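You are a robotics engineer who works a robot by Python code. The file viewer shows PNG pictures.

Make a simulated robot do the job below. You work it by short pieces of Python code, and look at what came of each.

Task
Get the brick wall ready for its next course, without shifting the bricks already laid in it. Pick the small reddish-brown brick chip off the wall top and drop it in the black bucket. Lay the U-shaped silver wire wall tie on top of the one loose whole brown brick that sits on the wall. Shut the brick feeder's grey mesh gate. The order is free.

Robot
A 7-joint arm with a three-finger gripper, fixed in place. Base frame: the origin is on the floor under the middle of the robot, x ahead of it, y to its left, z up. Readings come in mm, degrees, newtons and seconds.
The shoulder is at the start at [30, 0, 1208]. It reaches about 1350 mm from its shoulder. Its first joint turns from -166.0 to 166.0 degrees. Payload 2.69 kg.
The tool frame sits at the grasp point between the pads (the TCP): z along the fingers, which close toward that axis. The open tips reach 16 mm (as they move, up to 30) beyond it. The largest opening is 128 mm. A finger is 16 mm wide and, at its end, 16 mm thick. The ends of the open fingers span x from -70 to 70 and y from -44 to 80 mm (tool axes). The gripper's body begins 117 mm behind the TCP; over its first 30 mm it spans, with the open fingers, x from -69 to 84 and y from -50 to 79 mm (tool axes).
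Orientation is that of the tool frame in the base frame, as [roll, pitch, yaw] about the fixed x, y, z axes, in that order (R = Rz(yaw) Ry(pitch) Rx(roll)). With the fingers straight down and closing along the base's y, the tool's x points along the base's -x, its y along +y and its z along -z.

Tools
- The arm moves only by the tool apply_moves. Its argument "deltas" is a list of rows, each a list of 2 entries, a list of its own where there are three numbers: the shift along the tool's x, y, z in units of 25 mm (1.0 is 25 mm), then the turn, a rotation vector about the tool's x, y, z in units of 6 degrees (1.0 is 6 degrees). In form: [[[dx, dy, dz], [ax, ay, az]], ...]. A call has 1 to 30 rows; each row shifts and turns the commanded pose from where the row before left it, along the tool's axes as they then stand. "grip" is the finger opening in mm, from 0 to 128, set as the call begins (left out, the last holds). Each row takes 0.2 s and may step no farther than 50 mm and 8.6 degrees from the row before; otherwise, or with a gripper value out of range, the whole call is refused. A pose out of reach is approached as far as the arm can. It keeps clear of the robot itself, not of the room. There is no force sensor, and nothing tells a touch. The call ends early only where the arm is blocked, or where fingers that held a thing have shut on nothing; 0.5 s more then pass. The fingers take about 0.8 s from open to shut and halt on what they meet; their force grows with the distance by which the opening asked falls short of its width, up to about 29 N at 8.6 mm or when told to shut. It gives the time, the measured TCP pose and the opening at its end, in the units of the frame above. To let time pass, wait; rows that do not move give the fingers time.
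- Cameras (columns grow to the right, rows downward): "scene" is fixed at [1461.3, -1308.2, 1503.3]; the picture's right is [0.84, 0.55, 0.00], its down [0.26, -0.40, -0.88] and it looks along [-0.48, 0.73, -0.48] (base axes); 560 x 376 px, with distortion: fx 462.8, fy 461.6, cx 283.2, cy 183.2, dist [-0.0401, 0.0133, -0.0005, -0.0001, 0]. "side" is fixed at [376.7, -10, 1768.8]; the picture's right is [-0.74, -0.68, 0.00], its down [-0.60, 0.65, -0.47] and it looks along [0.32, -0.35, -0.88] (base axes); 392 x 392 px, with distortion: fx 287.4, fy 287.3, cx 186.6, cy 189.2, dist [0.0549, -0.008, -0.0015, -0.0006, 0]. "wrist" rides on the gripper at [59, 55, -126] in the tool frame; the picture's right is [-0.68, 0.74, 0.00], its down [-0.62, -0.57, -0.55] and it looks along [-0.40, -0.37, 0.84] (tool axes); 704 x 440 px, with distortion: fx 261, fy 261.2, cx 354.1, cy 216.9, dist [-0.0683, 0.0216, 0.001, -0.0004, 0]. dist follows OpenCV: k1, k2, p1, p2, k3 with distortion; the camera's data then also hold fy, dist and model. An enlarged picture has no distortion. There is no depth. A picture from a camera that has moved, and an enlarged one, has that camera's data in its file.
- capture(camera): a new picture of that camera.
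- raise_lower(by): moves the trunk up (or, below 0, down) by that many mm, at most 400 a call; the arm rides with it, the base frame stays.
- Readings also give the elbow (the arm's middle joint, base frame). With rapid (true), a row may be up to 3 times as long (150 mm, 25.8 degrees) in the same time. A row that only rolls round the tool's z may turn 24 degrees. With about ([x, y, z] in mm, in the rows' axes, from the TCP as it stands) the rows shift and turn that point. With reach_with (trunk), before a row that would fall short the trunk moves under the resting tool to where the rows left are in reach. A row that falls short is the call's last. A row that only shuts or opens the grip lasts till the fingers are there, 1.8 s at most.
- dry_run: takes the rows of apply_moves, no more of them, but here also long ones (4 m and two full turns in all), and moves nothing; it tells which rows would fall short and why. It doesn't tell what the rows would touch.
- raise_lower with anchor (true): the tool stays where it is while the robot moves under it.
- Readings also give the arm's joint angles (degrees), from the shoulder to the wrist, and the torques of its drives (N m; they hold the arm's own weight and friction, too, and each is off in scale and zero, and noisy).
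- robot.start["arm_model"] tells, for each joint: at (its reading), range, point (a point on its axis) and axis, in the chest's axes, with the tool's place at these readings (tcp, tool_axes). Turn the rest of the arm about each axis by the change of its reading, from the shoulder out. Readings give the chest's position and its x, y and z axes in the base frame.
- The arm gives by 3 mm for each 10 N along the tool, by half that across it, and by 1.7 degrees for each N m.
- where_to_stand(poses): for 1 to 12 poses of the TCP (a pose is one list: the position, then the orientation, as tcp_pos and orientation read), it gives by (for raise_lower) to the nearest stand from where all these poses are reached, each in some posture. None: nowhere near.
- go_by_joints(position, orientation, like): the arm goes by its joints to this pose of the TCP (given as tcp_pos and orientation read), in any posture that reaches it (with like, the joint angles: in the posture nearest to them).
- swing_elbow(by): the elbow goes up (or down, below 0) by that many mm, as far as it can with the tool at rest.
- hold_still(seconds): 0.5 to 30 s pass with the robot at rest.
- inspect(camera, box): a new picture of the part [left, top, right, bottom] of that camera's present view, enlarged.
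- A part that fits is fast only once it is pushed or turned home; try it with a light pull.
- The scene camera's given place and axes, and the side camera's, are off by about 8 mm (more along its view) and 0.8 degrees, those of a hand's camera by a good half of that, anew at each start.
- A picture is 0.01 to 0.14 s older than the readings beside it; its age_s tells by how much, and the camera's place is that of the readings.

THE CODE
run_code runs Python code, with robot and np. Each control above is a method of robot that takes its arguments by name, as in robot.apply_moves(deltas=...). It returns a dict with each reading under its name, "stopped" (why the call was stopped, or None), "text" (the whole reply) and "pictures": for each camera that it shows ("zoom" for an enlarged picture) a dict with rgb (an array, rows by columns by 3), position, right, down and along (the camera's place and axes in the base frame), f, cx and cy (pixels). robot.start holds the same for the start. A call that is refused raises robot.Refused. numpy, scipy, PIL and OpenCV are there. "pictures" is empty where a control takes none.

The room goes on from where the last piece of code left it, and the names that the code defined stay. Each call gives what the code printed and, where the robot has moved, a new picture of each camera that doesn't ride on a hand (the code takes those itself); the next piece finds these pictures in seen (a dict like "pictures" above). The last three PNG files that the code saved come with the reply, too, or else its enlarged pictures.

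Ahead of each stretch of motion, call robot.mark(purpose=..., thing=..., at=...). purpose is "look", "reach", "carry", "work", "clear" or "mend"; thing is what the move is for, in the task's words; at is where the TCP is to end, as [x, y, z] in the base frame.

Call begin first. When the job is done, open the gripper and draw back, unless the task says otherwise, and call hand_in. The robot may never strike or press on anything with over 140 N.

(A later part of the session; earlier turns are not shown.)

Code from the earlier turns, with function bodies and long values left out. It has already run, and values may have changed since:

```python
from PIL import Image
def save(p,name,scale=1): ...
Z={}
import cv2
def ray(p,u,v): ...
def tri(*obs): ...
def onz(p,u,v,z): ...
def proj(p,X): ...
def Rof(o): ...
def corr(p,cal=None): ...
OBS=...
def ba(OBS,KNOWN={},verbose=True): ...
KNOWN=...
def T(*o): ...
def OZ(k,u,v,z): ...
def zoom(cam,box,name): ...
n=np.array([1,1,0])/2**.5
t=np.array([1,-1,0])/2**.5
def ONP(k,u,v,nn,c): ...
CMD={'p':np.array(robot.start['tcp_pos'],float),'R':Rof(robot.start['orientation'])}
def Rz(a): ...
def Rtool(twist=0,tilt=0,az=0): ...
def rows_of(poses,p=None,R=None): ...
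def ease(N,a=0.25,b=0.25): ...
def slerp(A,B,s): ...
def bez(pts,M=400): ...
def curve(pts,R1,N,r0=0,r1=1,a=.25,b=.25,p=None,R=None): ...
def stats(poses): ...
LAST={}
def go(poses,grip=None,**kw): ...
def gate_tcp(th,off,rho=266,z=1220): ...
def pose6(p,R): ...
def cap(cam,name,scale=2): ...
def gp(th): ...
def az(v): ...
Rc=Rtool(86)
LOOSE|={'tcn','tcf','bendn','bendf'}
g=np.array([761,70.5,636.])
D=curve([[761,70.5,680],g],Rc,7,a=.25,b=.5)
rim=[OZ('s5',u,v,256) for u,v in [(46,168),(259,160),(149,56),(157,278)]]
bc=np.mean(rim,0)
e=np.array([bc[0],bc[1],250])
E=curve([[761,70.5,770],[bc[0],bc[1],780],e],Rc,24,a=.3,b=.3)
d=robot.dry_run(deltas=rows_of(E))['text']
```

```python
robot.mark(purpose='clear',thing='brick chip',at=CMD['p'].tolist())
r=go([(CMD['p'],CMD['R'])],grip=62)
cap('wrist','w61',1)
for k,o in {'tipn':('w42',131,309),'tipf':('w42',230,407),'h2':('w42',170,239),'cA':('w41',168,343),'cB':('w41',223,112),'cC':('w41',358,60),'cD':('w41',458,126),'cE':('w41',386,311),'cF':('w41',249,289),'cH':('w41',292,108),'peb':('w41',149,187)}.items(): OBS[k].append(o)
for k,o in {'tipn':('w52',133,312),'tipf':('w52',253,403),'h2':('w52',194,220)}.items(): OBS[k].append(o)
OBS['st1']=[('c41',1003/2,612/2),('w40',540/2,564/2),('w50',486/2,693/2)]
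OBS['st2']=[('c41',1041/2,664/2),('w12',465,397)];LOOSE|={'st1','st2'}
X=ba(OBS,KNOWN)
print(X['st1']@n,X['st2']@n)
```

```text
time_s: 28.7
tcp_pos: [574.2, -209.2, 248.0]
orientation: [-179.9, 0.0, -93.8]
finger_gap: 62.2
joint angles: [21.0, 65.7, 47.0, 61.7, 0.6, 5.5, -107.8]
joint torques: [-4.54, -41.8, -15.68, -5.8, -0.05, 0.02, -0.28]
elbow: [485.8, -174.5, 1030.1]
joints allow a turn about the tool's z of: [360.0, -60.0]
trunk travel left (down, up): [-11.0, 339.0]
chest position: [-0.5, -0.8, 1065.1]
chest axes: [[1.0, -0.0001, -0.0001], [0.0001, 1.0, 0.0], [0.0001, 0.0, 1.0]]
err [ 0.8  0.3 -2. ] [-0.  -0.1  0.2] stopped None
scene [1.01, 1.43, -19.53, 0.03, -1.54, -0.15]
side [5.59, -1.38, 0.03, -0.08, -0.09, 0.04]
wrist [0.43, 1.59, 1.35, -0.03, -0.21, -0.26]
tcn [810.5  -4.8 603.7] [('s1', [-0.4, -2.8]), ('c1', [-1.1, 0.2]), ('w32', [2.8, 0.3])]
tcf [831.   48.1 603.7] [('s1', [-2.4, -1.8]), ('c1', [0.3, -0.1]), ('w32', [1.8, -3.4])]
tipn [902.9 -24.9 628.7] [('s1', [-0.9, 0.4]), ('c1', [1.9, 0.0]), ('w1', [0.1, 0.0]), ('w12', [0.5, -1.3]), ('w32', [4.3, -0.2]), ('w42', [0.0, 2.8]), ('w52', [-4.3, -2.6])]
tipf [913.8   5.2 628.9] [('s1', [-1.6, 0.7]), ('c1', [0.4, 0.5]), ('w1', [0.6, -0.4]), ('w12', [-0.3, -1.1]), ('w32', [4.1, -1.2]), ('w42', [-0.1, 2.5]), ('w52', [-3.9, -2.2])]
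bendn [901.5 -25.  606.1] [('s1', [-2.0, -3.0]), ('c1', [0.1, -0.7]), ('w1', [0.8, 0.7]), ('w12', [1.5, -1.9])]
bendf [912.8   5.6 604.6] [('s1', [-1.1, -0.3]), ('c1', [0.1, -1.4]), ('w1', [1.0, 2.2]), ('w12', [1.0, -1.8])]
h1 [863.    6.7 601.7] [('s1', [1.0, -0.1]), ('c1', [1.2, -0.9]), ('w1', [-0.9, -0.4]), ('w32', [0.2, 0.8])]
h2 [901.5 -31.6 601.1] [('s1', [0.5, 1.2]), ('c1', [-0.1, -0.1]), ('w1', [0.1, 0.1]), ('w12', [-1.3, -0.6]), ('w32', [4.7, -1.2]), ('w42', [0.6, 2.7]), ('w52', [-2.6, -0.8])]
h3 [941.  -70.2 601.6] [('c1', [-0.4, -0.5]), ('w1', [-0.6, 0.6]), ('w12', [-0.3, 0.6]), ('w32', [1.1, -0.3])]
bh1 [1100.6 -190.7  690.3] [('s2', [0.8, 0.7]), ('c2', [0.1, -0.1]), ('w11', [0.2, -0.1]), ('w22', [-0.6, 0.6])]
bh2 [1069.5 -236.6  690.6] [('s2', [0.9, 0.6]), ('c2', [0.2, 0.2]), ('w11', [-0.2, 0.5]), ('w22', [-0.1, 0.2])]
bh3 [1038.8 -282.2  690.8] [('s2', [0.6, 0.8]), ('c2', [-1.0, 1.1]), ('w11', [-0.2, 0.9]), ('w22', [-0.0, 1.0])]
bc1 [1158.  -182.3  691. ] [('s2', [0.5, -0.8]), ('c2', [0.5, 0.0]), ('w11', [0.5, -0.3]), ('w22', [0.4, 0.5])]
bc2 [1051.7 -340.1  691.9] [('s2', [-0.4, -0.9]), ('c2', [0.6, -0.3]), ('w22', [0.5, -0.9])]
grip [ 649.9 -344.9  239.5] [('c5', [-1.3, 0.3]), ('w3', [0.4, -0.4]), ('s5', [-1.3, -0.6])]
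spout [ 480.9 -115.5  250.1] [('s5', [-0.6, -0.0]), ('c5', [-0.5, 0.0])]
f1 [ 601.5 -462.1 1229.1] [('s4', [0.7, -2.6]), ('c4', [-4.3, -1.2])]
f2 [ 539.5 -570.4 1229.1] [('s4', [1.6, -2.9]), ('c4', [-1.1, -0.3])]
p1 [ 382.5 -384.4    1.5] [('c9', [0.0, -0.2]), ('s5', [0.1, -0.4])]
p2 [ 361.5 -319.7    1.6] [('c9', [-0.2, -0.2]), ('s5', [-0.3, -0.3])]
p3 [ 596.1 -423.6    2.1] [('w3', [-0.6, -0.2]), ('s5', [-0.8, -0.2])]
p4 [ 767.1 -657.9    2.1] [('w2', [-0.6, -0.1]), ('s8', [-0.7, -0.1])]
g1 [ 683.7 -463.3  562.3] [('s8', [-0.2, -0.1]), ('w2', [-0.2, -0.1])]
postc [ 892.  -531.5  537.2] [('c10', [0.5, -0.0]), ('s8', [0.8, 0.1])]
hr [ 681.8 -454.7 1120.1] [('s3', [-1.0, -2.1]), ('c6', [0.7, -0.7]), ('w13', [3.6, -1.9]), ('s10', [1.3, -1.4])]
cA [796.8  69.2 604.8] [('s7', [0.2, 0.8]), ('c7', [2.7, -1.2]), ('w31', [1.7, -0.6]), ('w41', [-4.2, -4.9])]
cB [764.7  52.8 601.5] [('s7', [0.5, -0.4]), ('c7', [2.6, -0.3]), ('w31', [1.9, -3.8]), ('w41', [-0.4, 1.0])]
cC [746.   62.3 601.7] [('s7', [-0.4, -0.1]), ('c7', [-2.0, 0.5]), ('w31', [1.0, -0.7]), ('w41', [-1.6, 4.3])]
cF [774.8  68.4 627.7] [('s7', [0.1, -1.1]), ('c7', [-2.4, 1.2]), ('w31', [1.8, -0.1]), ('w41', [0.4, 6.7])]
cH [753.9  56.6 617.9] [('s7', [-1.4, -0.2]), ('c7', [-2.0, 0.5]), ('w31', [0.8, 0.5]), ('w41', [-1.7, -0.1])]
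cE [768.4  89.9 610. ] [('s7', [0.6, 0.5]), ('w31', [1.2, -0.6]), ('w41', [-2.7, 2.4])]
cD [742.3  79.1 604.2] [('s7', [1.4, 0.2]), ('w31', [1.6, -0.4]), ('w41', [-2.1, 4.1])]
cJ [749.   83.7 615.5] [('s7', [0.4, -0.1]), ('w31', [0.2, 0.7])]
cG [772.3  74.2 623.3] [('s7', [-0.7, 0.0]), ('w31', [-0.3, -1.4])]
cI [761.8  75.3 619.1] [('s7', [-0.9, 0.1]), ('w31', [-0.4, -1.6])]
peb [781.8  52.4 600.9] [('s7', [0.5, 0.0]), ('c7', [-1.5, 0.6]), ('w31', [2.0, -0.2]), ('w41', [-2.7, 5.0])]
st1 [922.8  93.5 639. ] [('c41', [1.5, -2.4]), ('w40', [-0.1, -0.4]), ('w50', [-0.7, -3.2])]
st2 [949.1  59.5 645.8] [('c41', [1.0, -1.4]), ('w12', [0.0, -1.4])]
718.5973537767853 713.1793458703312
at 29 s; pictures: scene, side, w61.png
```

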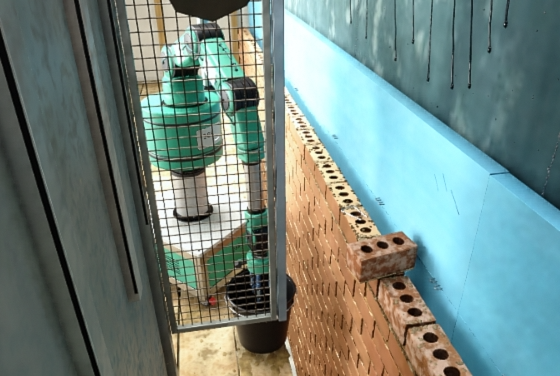

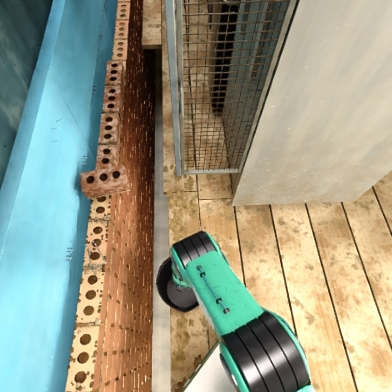

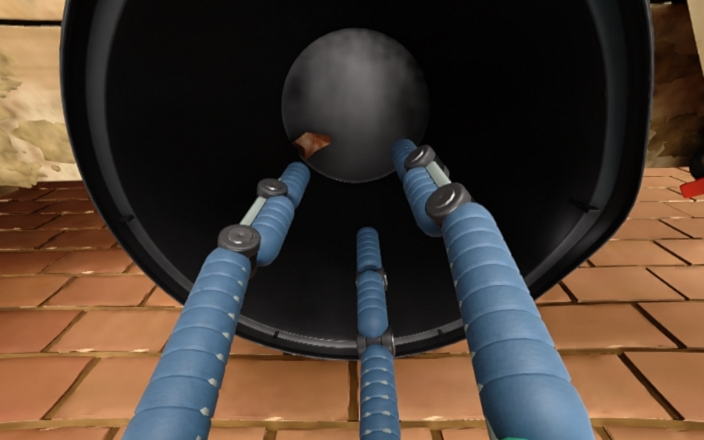

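```python
Rt=Rtool(50)
tp=X['tipn'].copy()
above=np.array([tp[0],tp[1],675])
F=curve([[573,-209,800],[tp[0],tp[1],860],above],Rt,24,r0=.1,r1=.85,a=.25,b=.3)
stats(F);print([(round(p@n),round(p@t),round(p[2])) for p,_ in F])
for tl in [0,2,4,6,8,10]:
    G=[(np.array([tp[0],tp[1],638]),Rt),(np.array([920,-120,770]),Rtool(10,tl,-34)),(np.array([1030,-266,770]),Rtool(-54,tl,-34)),(np.array([1030,-266,726]),Rtool(-54,tl,-34))]
    print(tl,robot.dry_run(deltas=rows_of(F+G))['text'])
```

```text
24 rows; max step 45.70312746079788 max turn 2.758180367118928
[(257, 554, 254), (257, 554, 265), (258, 554, 284), (259, 554, 311), (261, 555, 345), (266, 556, 387), (273, 558, 432), (282, 560, 477), (294, 564, 520), (310, 568, 563), (328, 573, 605), (350, 580, 644), (377, 587, 681), (408, 596, 713), (443, 606, 741), (482, 617, 760), (525, 629, 769), (564, 640, 764), (593, 648, 746), (610, 653, 724), (618, 655, 703), (620, 656, 688), (621, 656, 678), (621, 656, 675)]
0 every row is in reach
2 every row is in reach
4 every row is in reach
6 every row is in reach
8 every row is in reach
10 every row is in reach
at 29 s; pictures: scene, side
```

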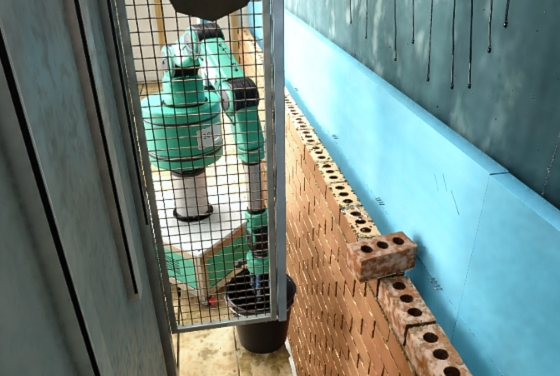

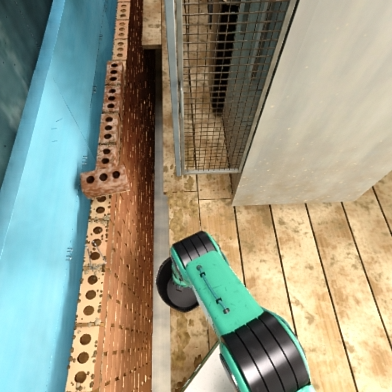

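```python
robot.mark(purpose='reach',thing='wire wall tie',at=[float(tp[0]),float(tp[1]),638])
r=go(F,grip=30)
cap('wrist','w70')
zoom('wrist',[290,110,440,204],'w71')
zoom('scene',[320,130,420,230],'c71');save(Z['c71'],'c71.png',2)
```

```text
time_s: 34.2
tcp_pos: [903.6, -25.7, 674.3]
orientation: [179.9, 0.1, -130.0]
finger_gap: 30.4
joint angles: [1.7, 47.7, 26.9, 60.2, 0.2, 45.3, -51.8]
joint torques: [-4.42, -53.35, -30.91, -16.63, -0.32, -0.01, -0.28]
elbow: [510.3, -16.2, 1282.2]
joints allow a turn about the tool's z of: [220.0, -120.0]
trunk travel left (down, up): [-11.0, 339.0]
chest position: [-0.4, -0.7, 1065.1]
chest axes: [[1.0, -0.0001, -0.0002], [0.0001, 1.0, 0.0], [0.0002, 0.0, 1.0]]
err [ 0.7 -0.8 -0.7] [0.1 0.  0. ] stopped None
at 34 s; pictures: scene, side, w70.png, w71.png, c71.png
```

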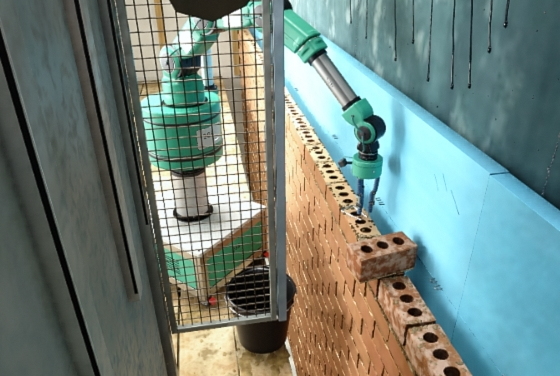

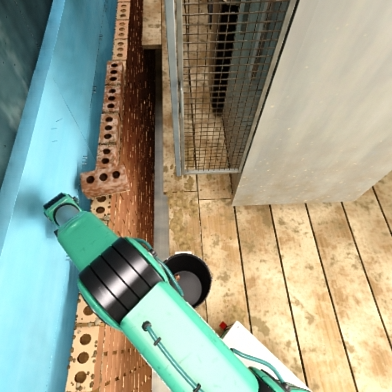

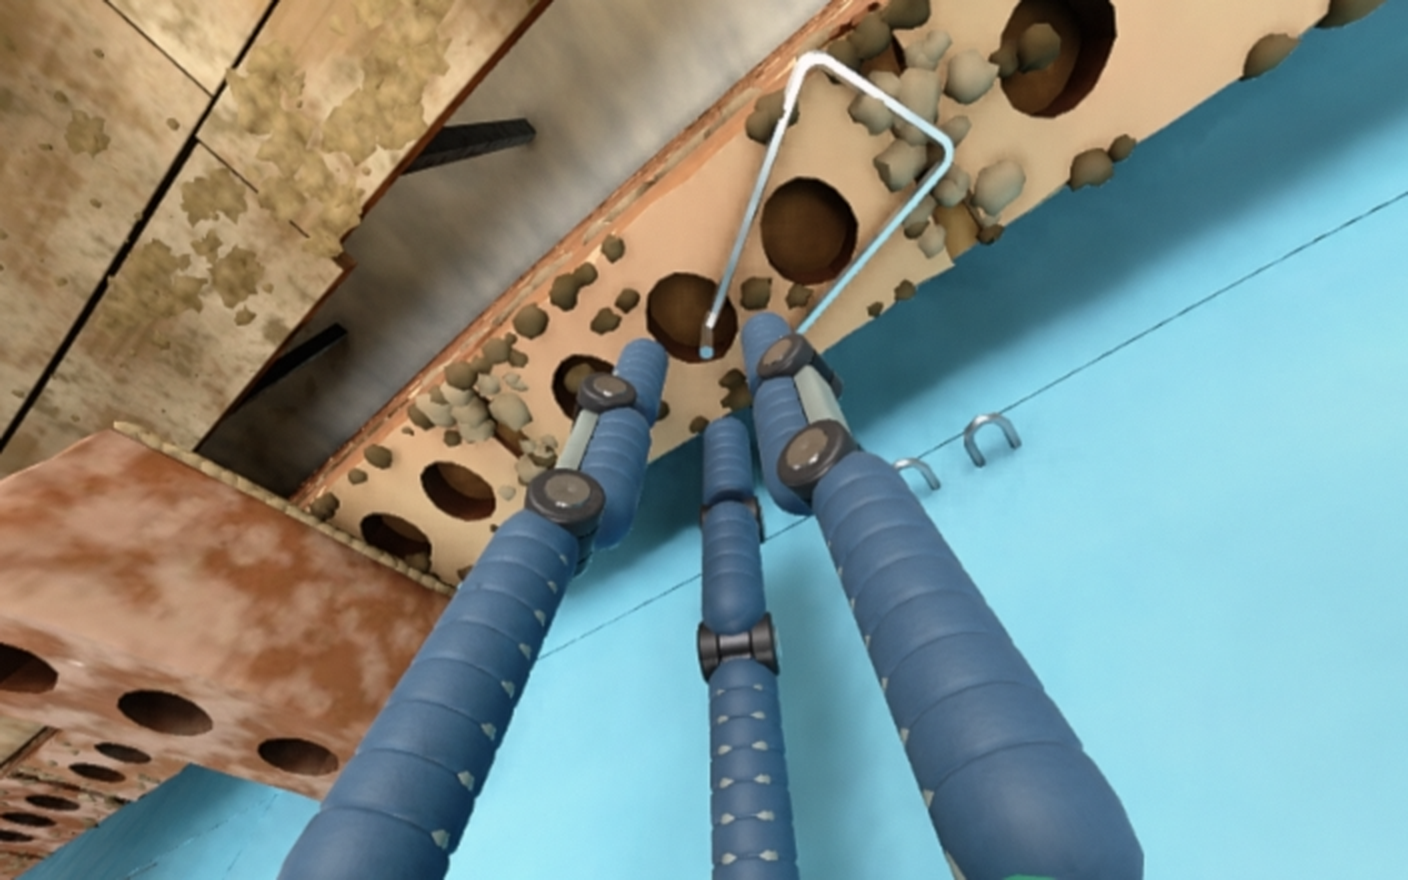

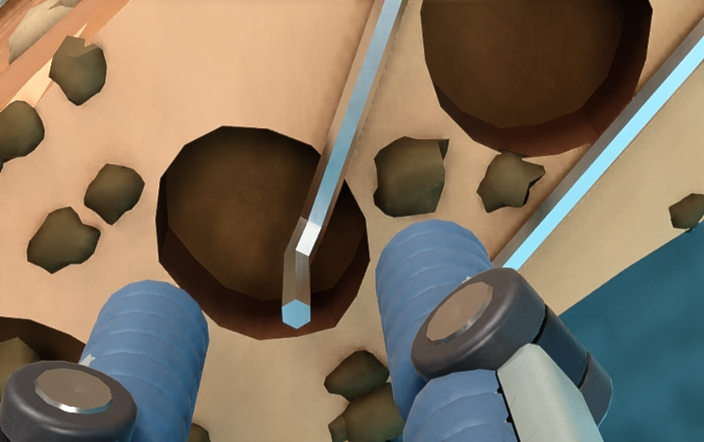

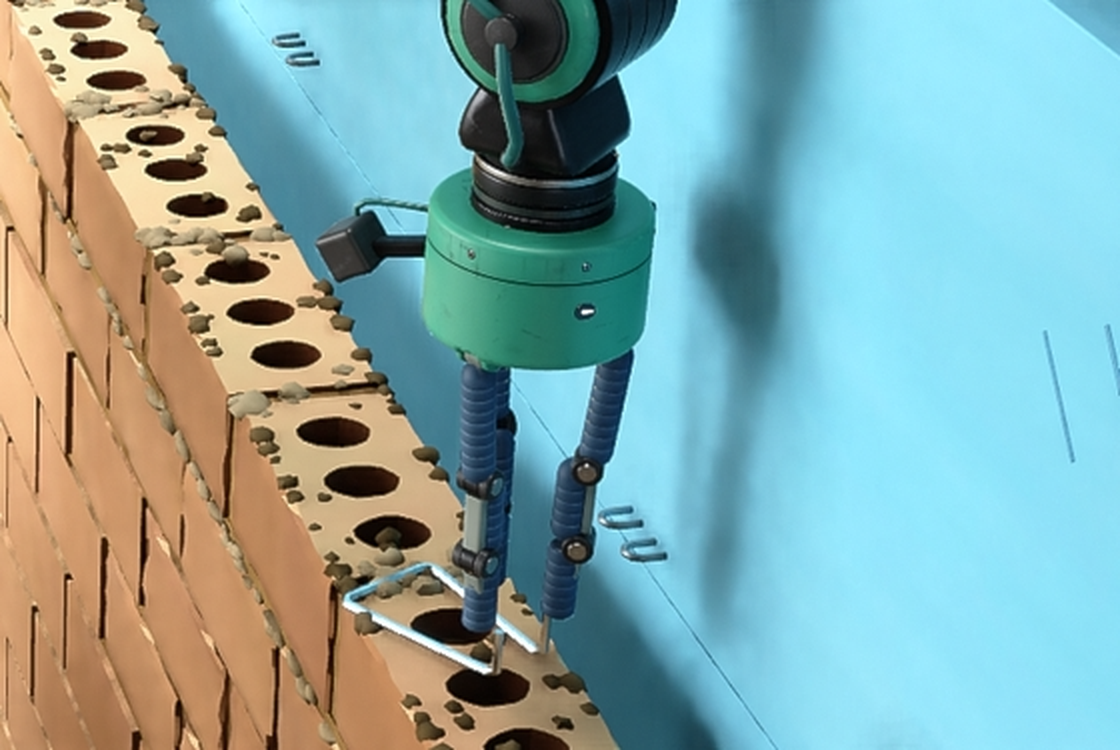

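```python
print(OZ('w71',296,313,628.7),LAST['tcp_pos'])
Rm=Rof(LAST['orientation']);pm=np.array(LAST['tcp_pos'])
def overlay(k,name,gap,sc=2,extra=[]):
    im=cv2.resize(np.ascontiguousarray(Z[k]['rgb']).astype(np.uint8),None,fx=sc,fy=sc,interpolation=cv2.INTER_CUBIC);q=corr(Z[k])
    Rm=Rof(LAST['orientation']);pm=np.array(LAST['tcp_pos'])
    for a in [90,210,330]:
        c=(gap/2+8)*np.array([np.cos(np.radians(a)),np.sin(np.radians(a)),0])
        for z in [27,10]:
            for b in np.linspace(0,6.28,40):
                u=proj(q,pm+Rm@(c+[8*np.cos(b),8*np.sin(b),z]))*sc
                cv2.circle(im,(int(u[0]),int(u[1])),1,(255,255,0),-1)
    for x in extra:
        u=proj(q,x)*sc;cv2.circle(im,(int(u[0]),int(u[1])),3,(255,0,0),-1)
    Image.fromarray(im).save(name)
zoom('wrist',[270,135,450,248],'w72');zoom('scene',[338,195,386,227],'c72')
ex=[np.array([pm[0],pm[1],628.7]),np.array([pm[0],pm[1],610])]
overlay('w72','o1.png',30.4,2,ex);overlay('c72','o2.png',30.4,2,ex)
```

```text
[904.1 -26.6 628.7] [903.6, -25.7, 674.3]
at 34 s; pictures: c72.png, o1.png, o2.png
```

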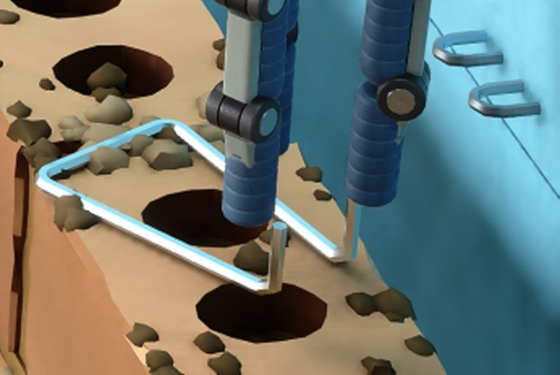

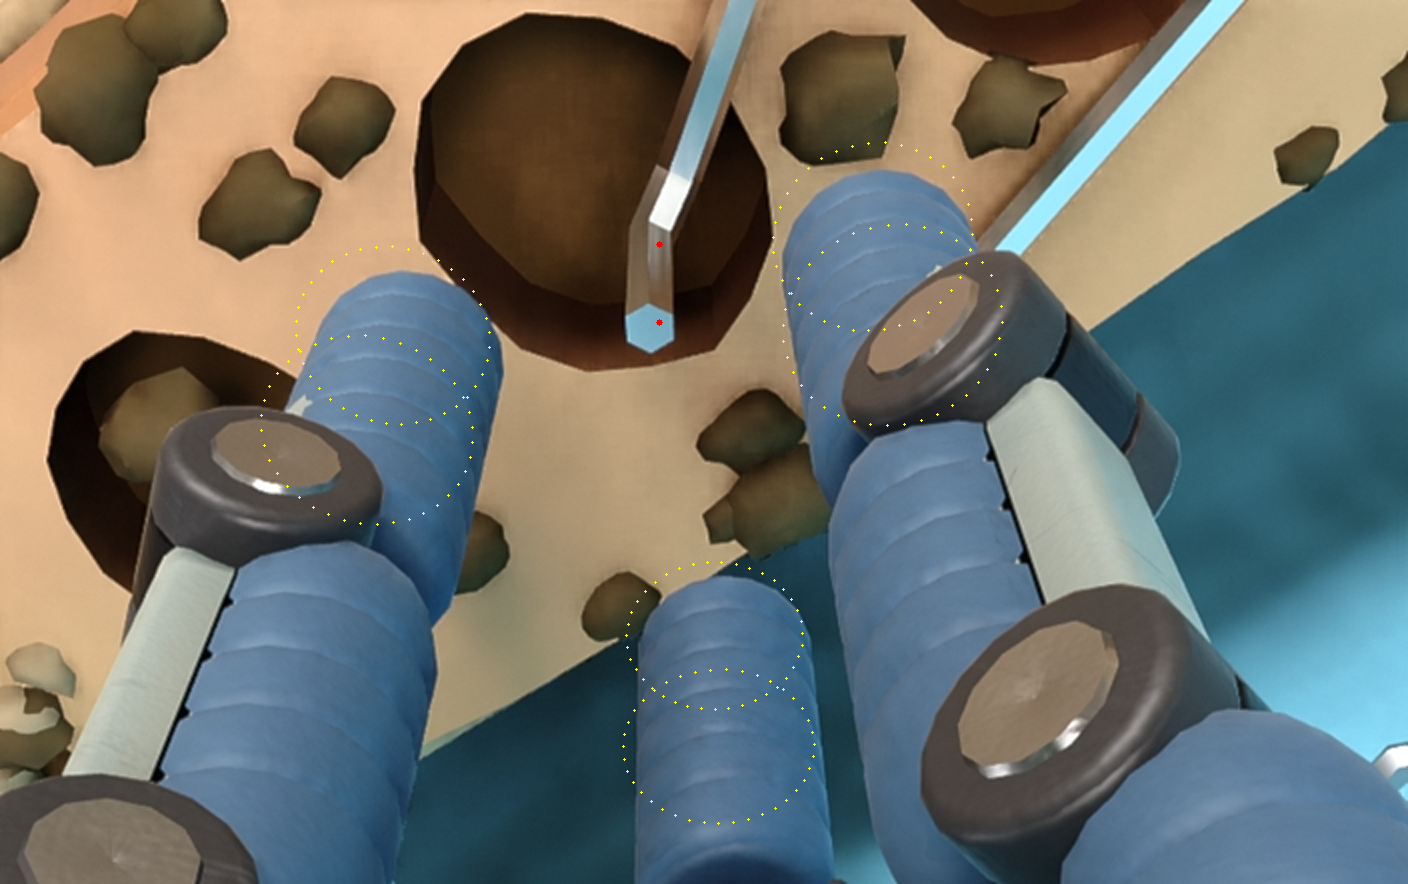

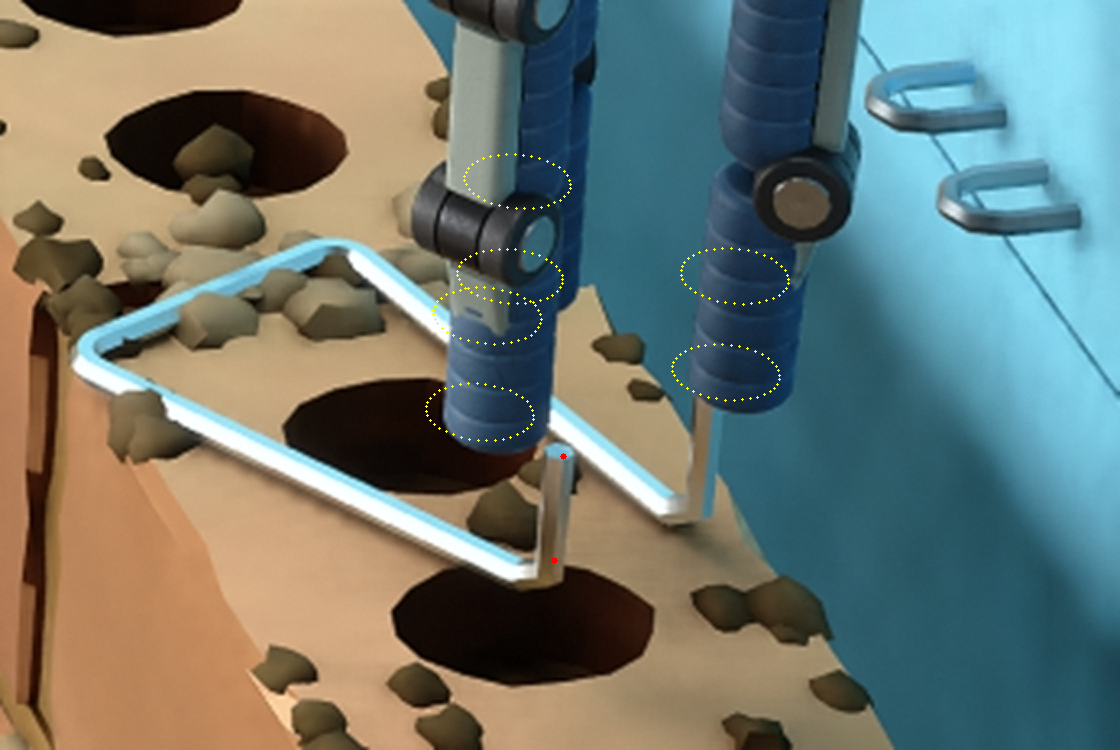

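```python
g=CMD['p']+[-1.8,-2.3,0];g[2]=638.8
r=go(curve([[g[0],g[1],665],g],Rt,5,a=.25,b=.5))
zoom('wrist',[270,135,450,248],'w73');zoom('scene',[338,195,386,227],'c73')
pm=np.array(LAST['tcp_pos']);ex=[np.array([pm[0],pm[1],628.7]),np.array([pm[0],pm[1],610])]
overlay('w73','o1.png',30.4,2,ex);overlay('c73','o2.png',30.4,2,ex)
```

```text
time_s: 35.6
tcp_pos: [901.7, -26.3, 638.0]
orientation: [179.9, 0.1, -130.0]
finger_gap: 30.4
joint angles: [1.8, 50.0, 27.5, 59.2, 0.2, 43.3, -51.9]
joint torques: [-5.8, -54.54, -29.91, -15.58, -0.18, 0.07, -0.36]
elbow: [522.5, -17.3, 1255.8]
joints allow a turn about the tool's z of: [220.0, -120.0]
trunk travel left (down, up): [-11.0, 339.0]
chest position: [-0.4, -0.7, 1065.1]
chest axes: [[1.0, -0.0001, -0.0002], [0.0001, 1.0, -0.0001], [0.0002, 0.0001, 1.0]]
err [ 0.6  0.9 -0.8] [0.1 0.  0. ] stopped None
at 36 s; pictures: scene, side, c73.png, o1.png, o2.png
```

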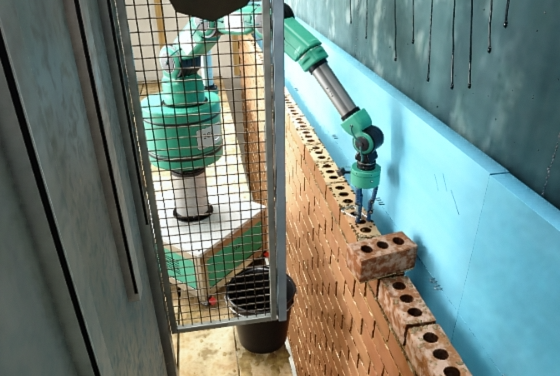

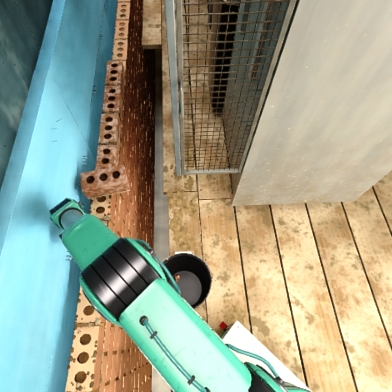

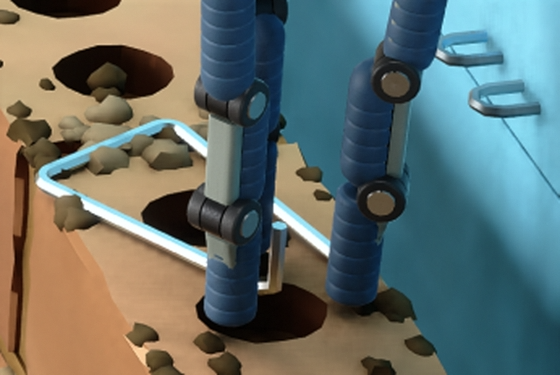

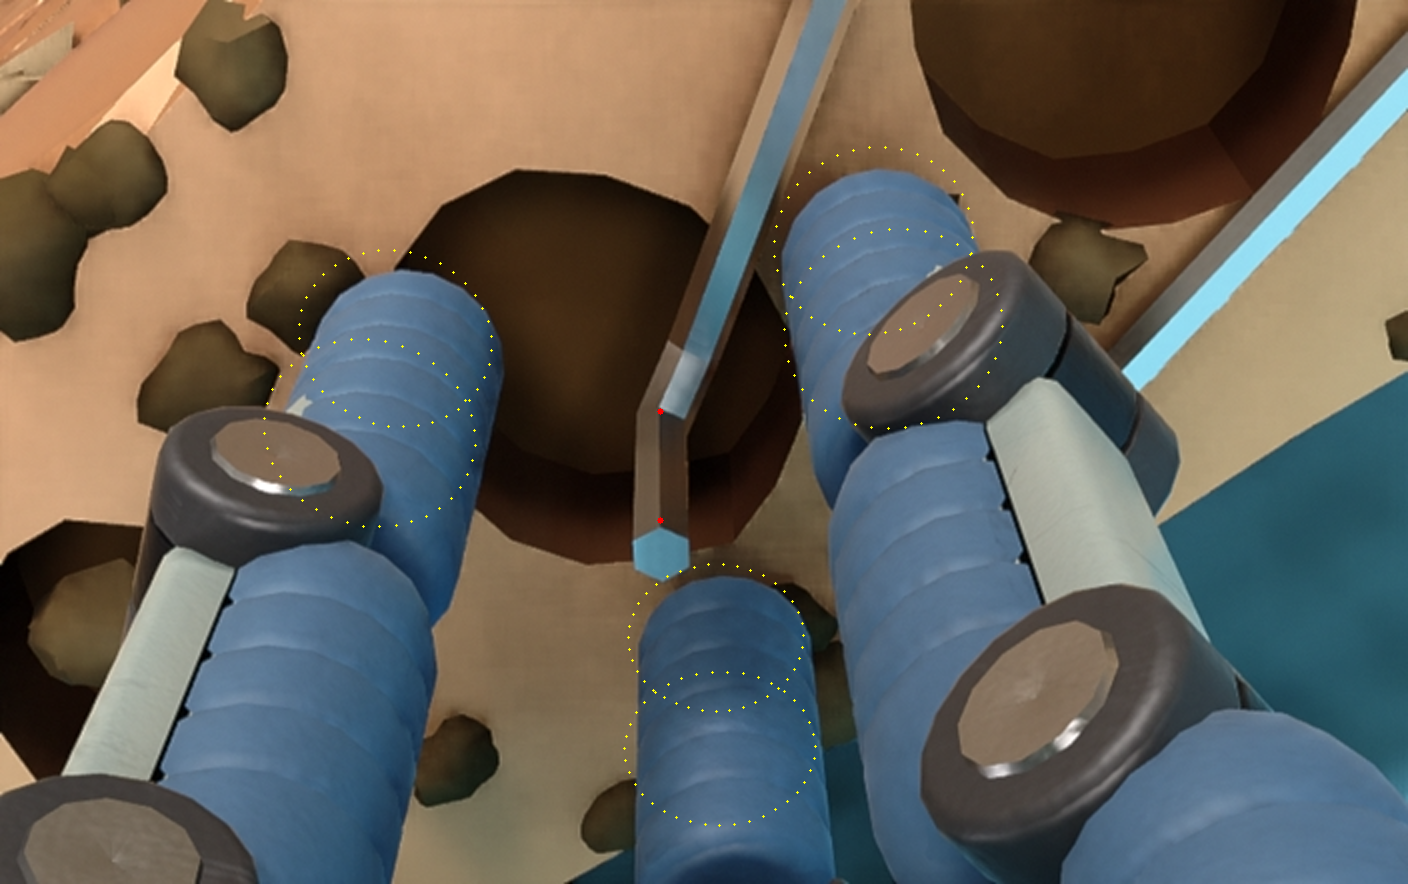

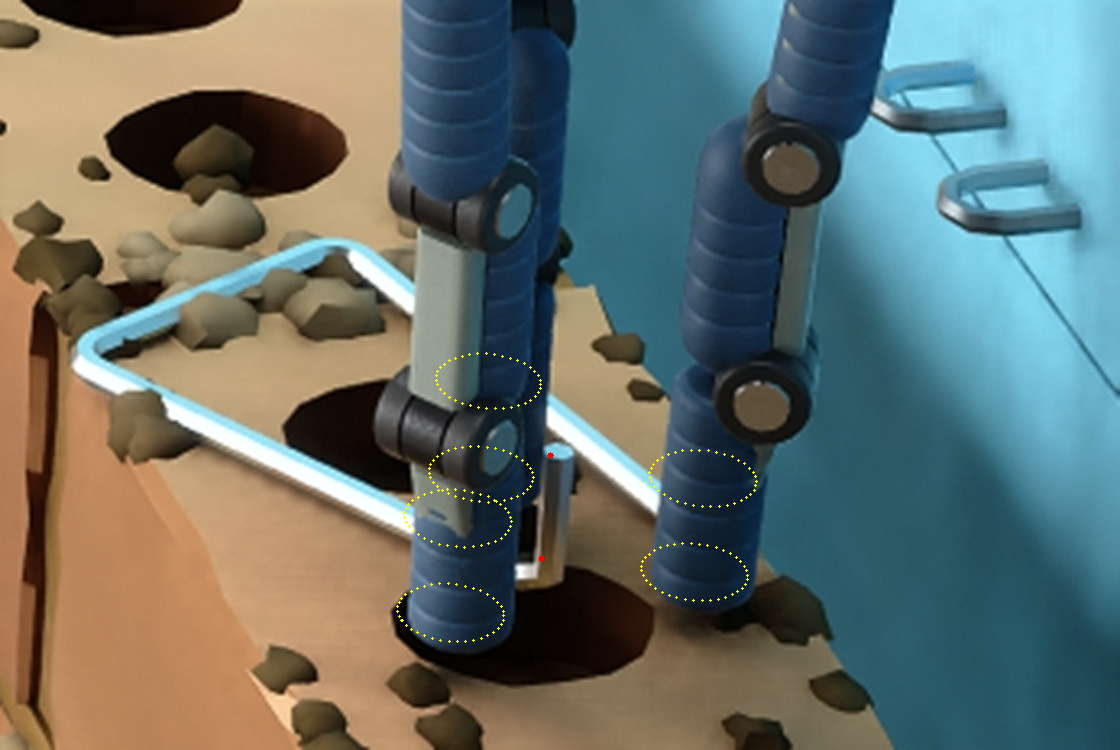

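```python
cap('wrist','w74',0)
r=go([(CMD['p'],CMD['R'])],grip=0)
cap('wrist','w75');zoom('scene',[338,195,386,227],'c75');save(Z['c75'],'c75.png',2)
```

```text
time_s: 36.6
tcp_pos: [901.8, -26.3, 638.0]
orientation: [179.9, 0.1, -130.0]
finger_gap: 4.5
joint angles: [1.8, 50.0, 27.5, 59.2, 0.2, 43.3, -51.9]
joint torques: [-5.19, -54.67, -28.56, -16.97, -0.19, -0.09, -0.32]
elbow: [522.5, -17.3, 1255.8]
joints allow a turn about the tool's z of: [220.0, -120.0]
trunk travel left (down, up): [-11.0, 339.0]
chest position: [-0.4, -0.7, 1065.1]
chest axes: [[1.0, -0.0001, -0.0002], [0.0001, 1.0, 0.0], [0.0002, 0.0, 1.0]]
err [ 0.7  0.9 -0.8] [0.1 0.  0. ] stopped None
at 37 s; pictures: scene, side, w75.png, c75.png
```

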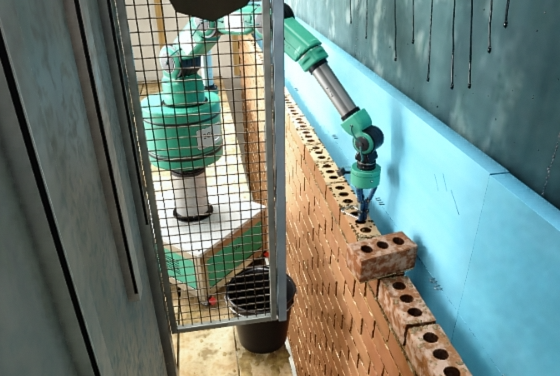

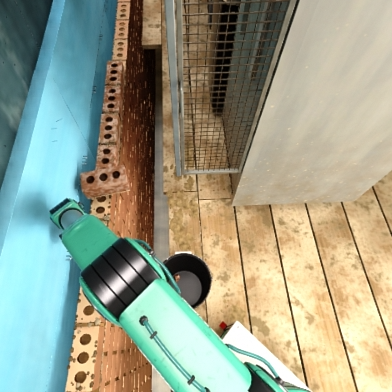

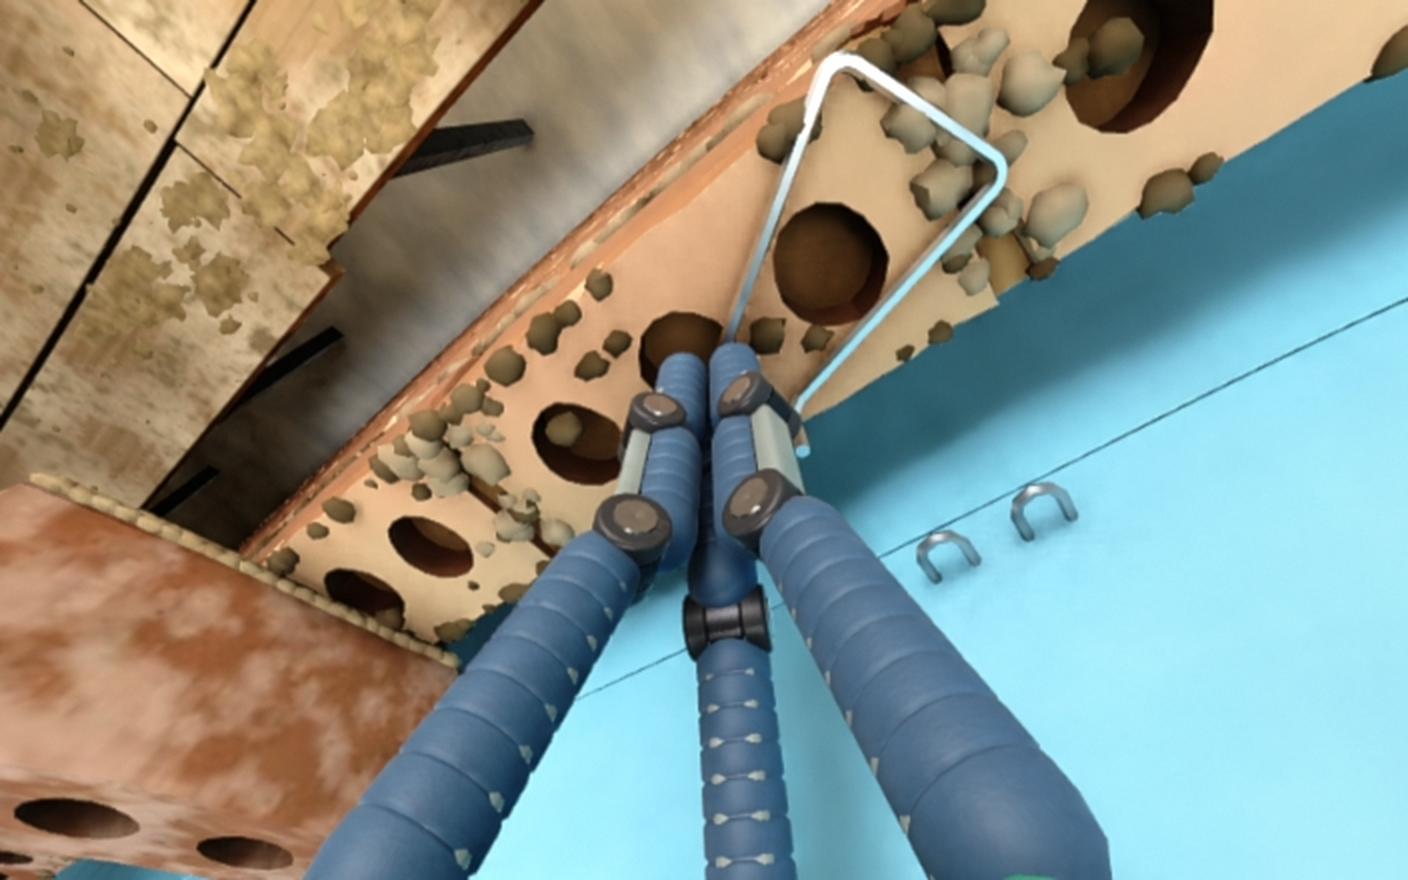

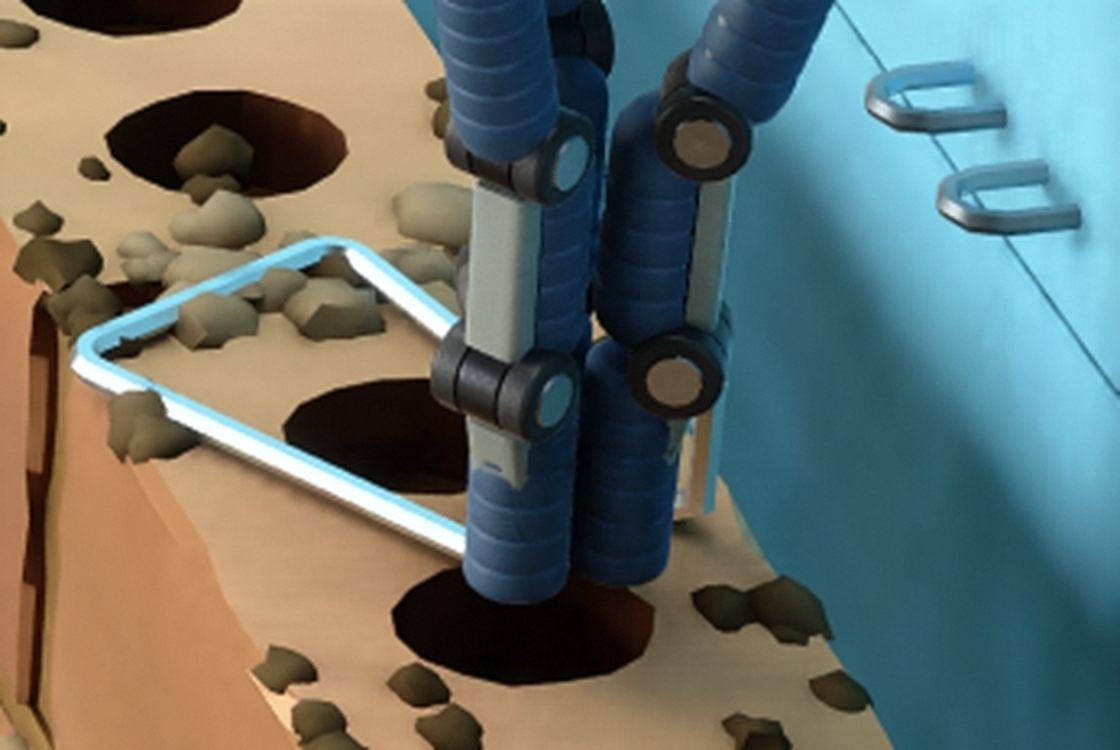

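```python
robot.mark(purpose='carry',thing='wire wall tie',at=[1029,-268,729])
g0=CMD['p'].copy();pick_meas=np.array(LAST['tcp_pos'])
r=go(curve([g0+[0,0,35]],Rt,4,a=.5,b=0))
cap('wrist','w76');zoom('scene',[332,187,392,227],'c76');save(Z['c76'],'c76.png',2)
```

```text
time_s: 38.0
tcp_pos: [902.1, -28.0, 672.4]
orientation: [179.9, 0.1, -130.0]
finger_gap: 4.5
joint angles: [1.9, 47.5, 27.1, 60.5, 0.2, 44.9, -52.0]
joint torques: [-4.4, -52.49, -29.56, -15.66, -0.15, -0.04, -0.33]
elbow: [511.8, -16.8, 1281.6]
joints allow a turn about the tool's z of: [220.0, -120.0]
trunk travel left (down, up): [-11.0, 339.0]
chest position: [-0.5, -0.7, 1065.1]
chest axes: [[1.0, -0.0001, -0.0001], [0.0001, 1.0, 0.0], [0.0001, 0.0, 1.0]]
err [ 1.  -0.8 -1.4] [0.1 0.  0. ] stopped None
at 38 s; pictures: scene, side, w76.png, c76.png
```

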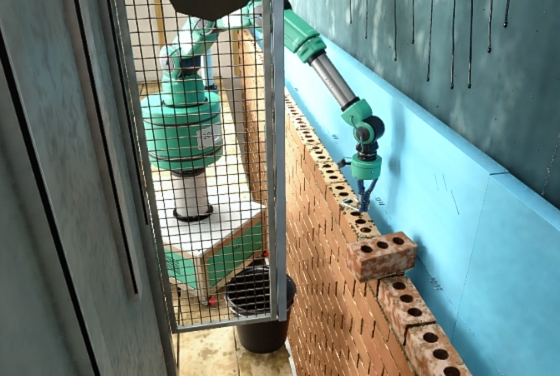

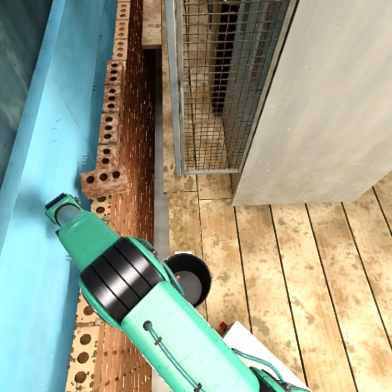

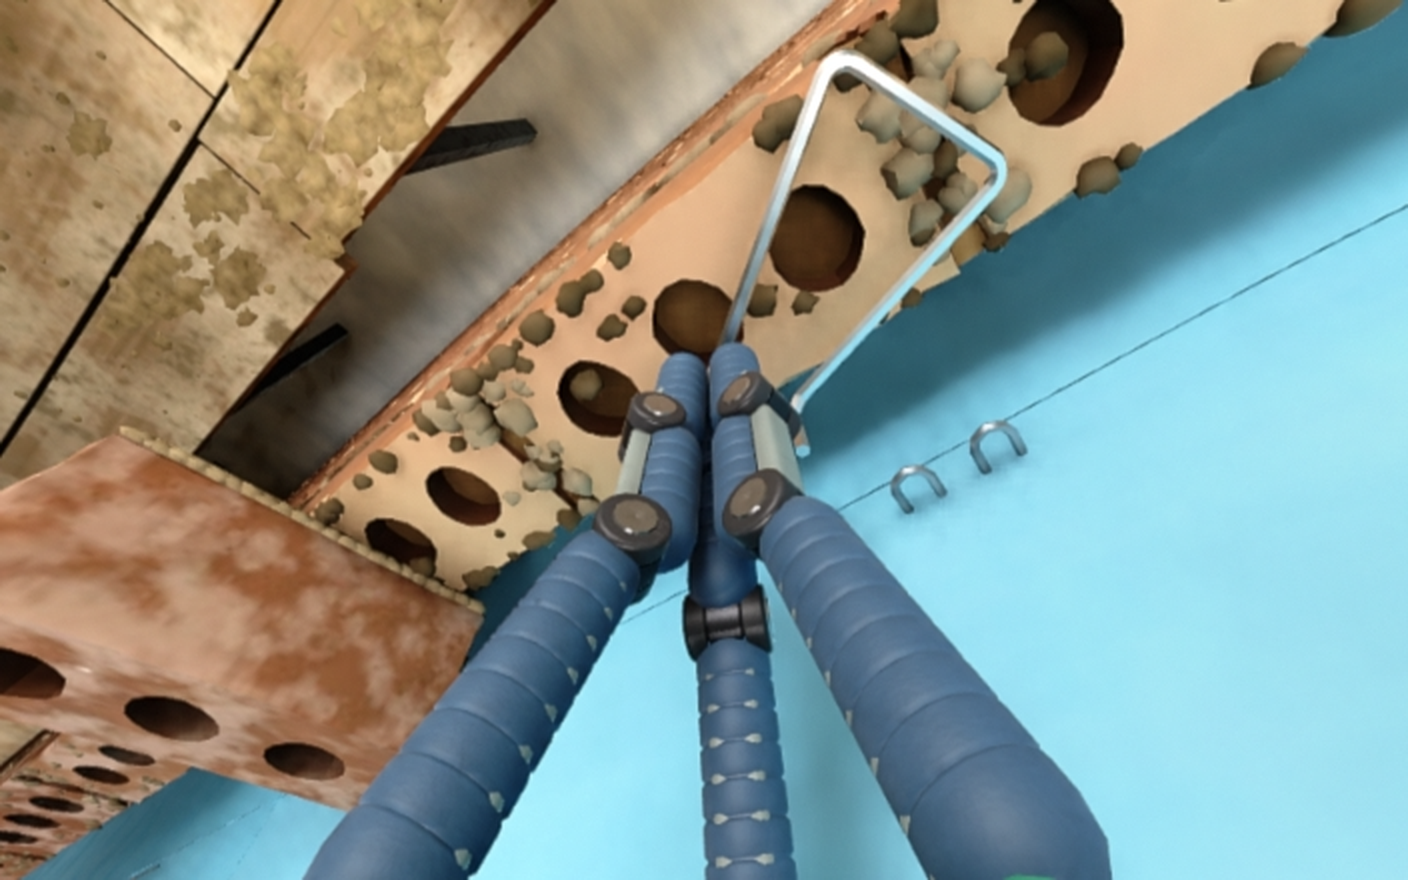

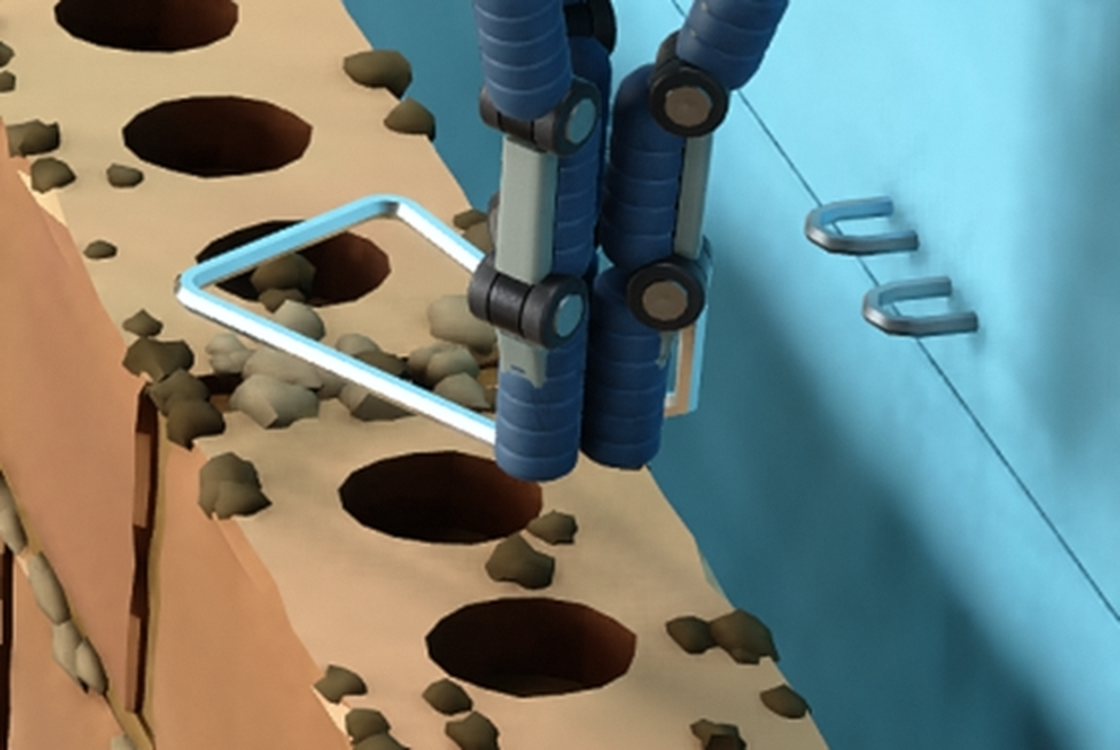

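```python
Rp=Rtool(-54,2,-34)
e=np.array([1028.5,-268,745])
G=curve([[895,-40,810],[975,-240,820],e],Rp,20,r0=.2,r1=.97,a=.2,b=.3)
stats(G)
tie_loc=[Rt.T@(X[k]-np.r_[X['tipn'][:2],638]) for k in ['tcn','tcf','bendn','bendf']]
hand_loc=[np.array([82,77,-130]),np.array([-72,45,-160])]
for p,S in G:
    pts=np.array([p+S@q for q in tie_loc]);hp=np.array([p+S@q for q in hand_loc])
    print(round(p@n),round(p@t),'tie nmax',round((pts@n).max()),'tmax',round((pts@t).max()),'zmin',round(pts[:,2].min()),'hand n',(hp@n).round())
print(robot.dry_run(deltas=rows_of(G+[(e-[0,0,19],Rp)]))['text'])
```

```text
20 rows; max step 23.276859173752147 max turn 9.005509526120257
618 657 tie nmax 646 tmax 656 zmin 642 hand n [529. 685.]
617 657 tie nmax 645 tmax 656 zmin 651 hand n [528. 684.]
614 660 tie nmax 643 tmax 659 zmin 665 hand n [526. 682.]
610 666 tie nmax 639 tmax 665 zmin 684 hand n [522. 678.]
604 678 tie nmax 632 tmax 677 zmin 703 hand n [516. 672.]
597 692 tie nmax 627 tmax 691 zmin 720 hand n [520. 671.]
589 710 tie nmax 621 tmax 709 zmin 733 hand n [525. 668.]
581 729 tie nmax 628 tmax 729 zmin 742 hand n [532. 663.]
572 750 tie nmax 634 tmax 755 zmin 750 hand n [541. 656.]
565 771 tie nmax 638 tmax 781 zmin 754 hand n [550. 647.]
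557 793 tie nmax 641 tmax 808 zmin 756 hand n [560. 636.]
550 815 tie nmax 642 tmax 835 zmin 756 hand n [571. 625.]
544 837 tie nmax 642 tmax 861 zmin 753 hand n [582. 612.]
539 860 tie nmax 641 tmax 886 zmin 747 hand n [593. 599.]
536 879 tie nmax 639 tmax 908 zmin 740 hand n [604. 587.]
535 894 tie nmax 637 tmax 925 zmin 731 hand n [613. 578.]
536 905 tie nmax 636 tmax 937 zmin 723 hand n [620. 571.]
537 912 tie nmax 636 tmax 944 zmin 716 hand n [625. 569.]
537 916 tie nmax 637 tmax 948 zmin 712 hand n [625. 570.]
538 917 tie nmax 637 tmax 949 zmin 710 hand n [626. 570.]
every row is in reach
at 38 s; pictures: scene, side
```

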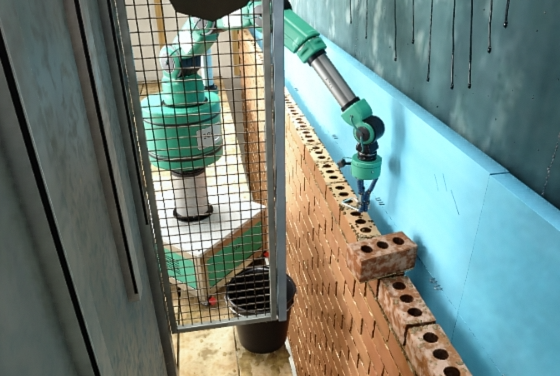

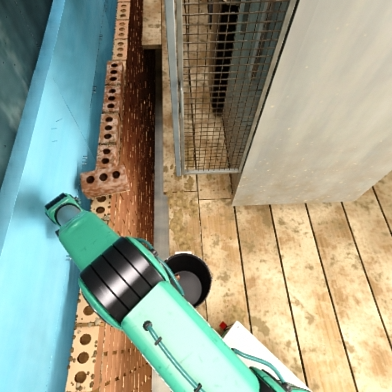

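```python
G=curve([[895,-40,810],[990,-225,820],e],Rp,23,r0=.2,r1=.97,a=.2,b=.3)
stats(G)
r=go(G)
cap('wrist','w80');zoom('scene',[340,220,430,281],'c80');save(Z['c80'],'c80.png',2)
```

```text
23 rows; max step 20.098376784137702 max turn 7.822662492265595
time_s: 42.9
tcp_pos: [1029.1, -268.2, 745.2]
orientation: [179.0, 1.8, 125.8]
finger_gap: 4.5
joint angles: [14.9, 68.8, 9.9, 33.3, -0.4, 65.9, 39.5]
joint torques: [-3.98, -61.97, -33.47, -20.48, -0.13, -0.15, -0.25]
elbow: [547.1, -136.3, 1175.2]
joints allow a turn about the tool's z of: [130.0, -210.0]
trunk travel left (down, up): [-11.0, 339.0]
chest position: [-0.4, -0.8, 1065.1]
chest axes: [[1.0, -0.0001, -0.0002], [0.0001, 1.0, 0.0001], [0.0002, -0.0001, 1.0]]
err [ 0.6 -0.2  0.2] [ 0.2 -0.2 -0.2] stopped None
at 43 s; pictures: scene, side, w80.png, c80.png
```

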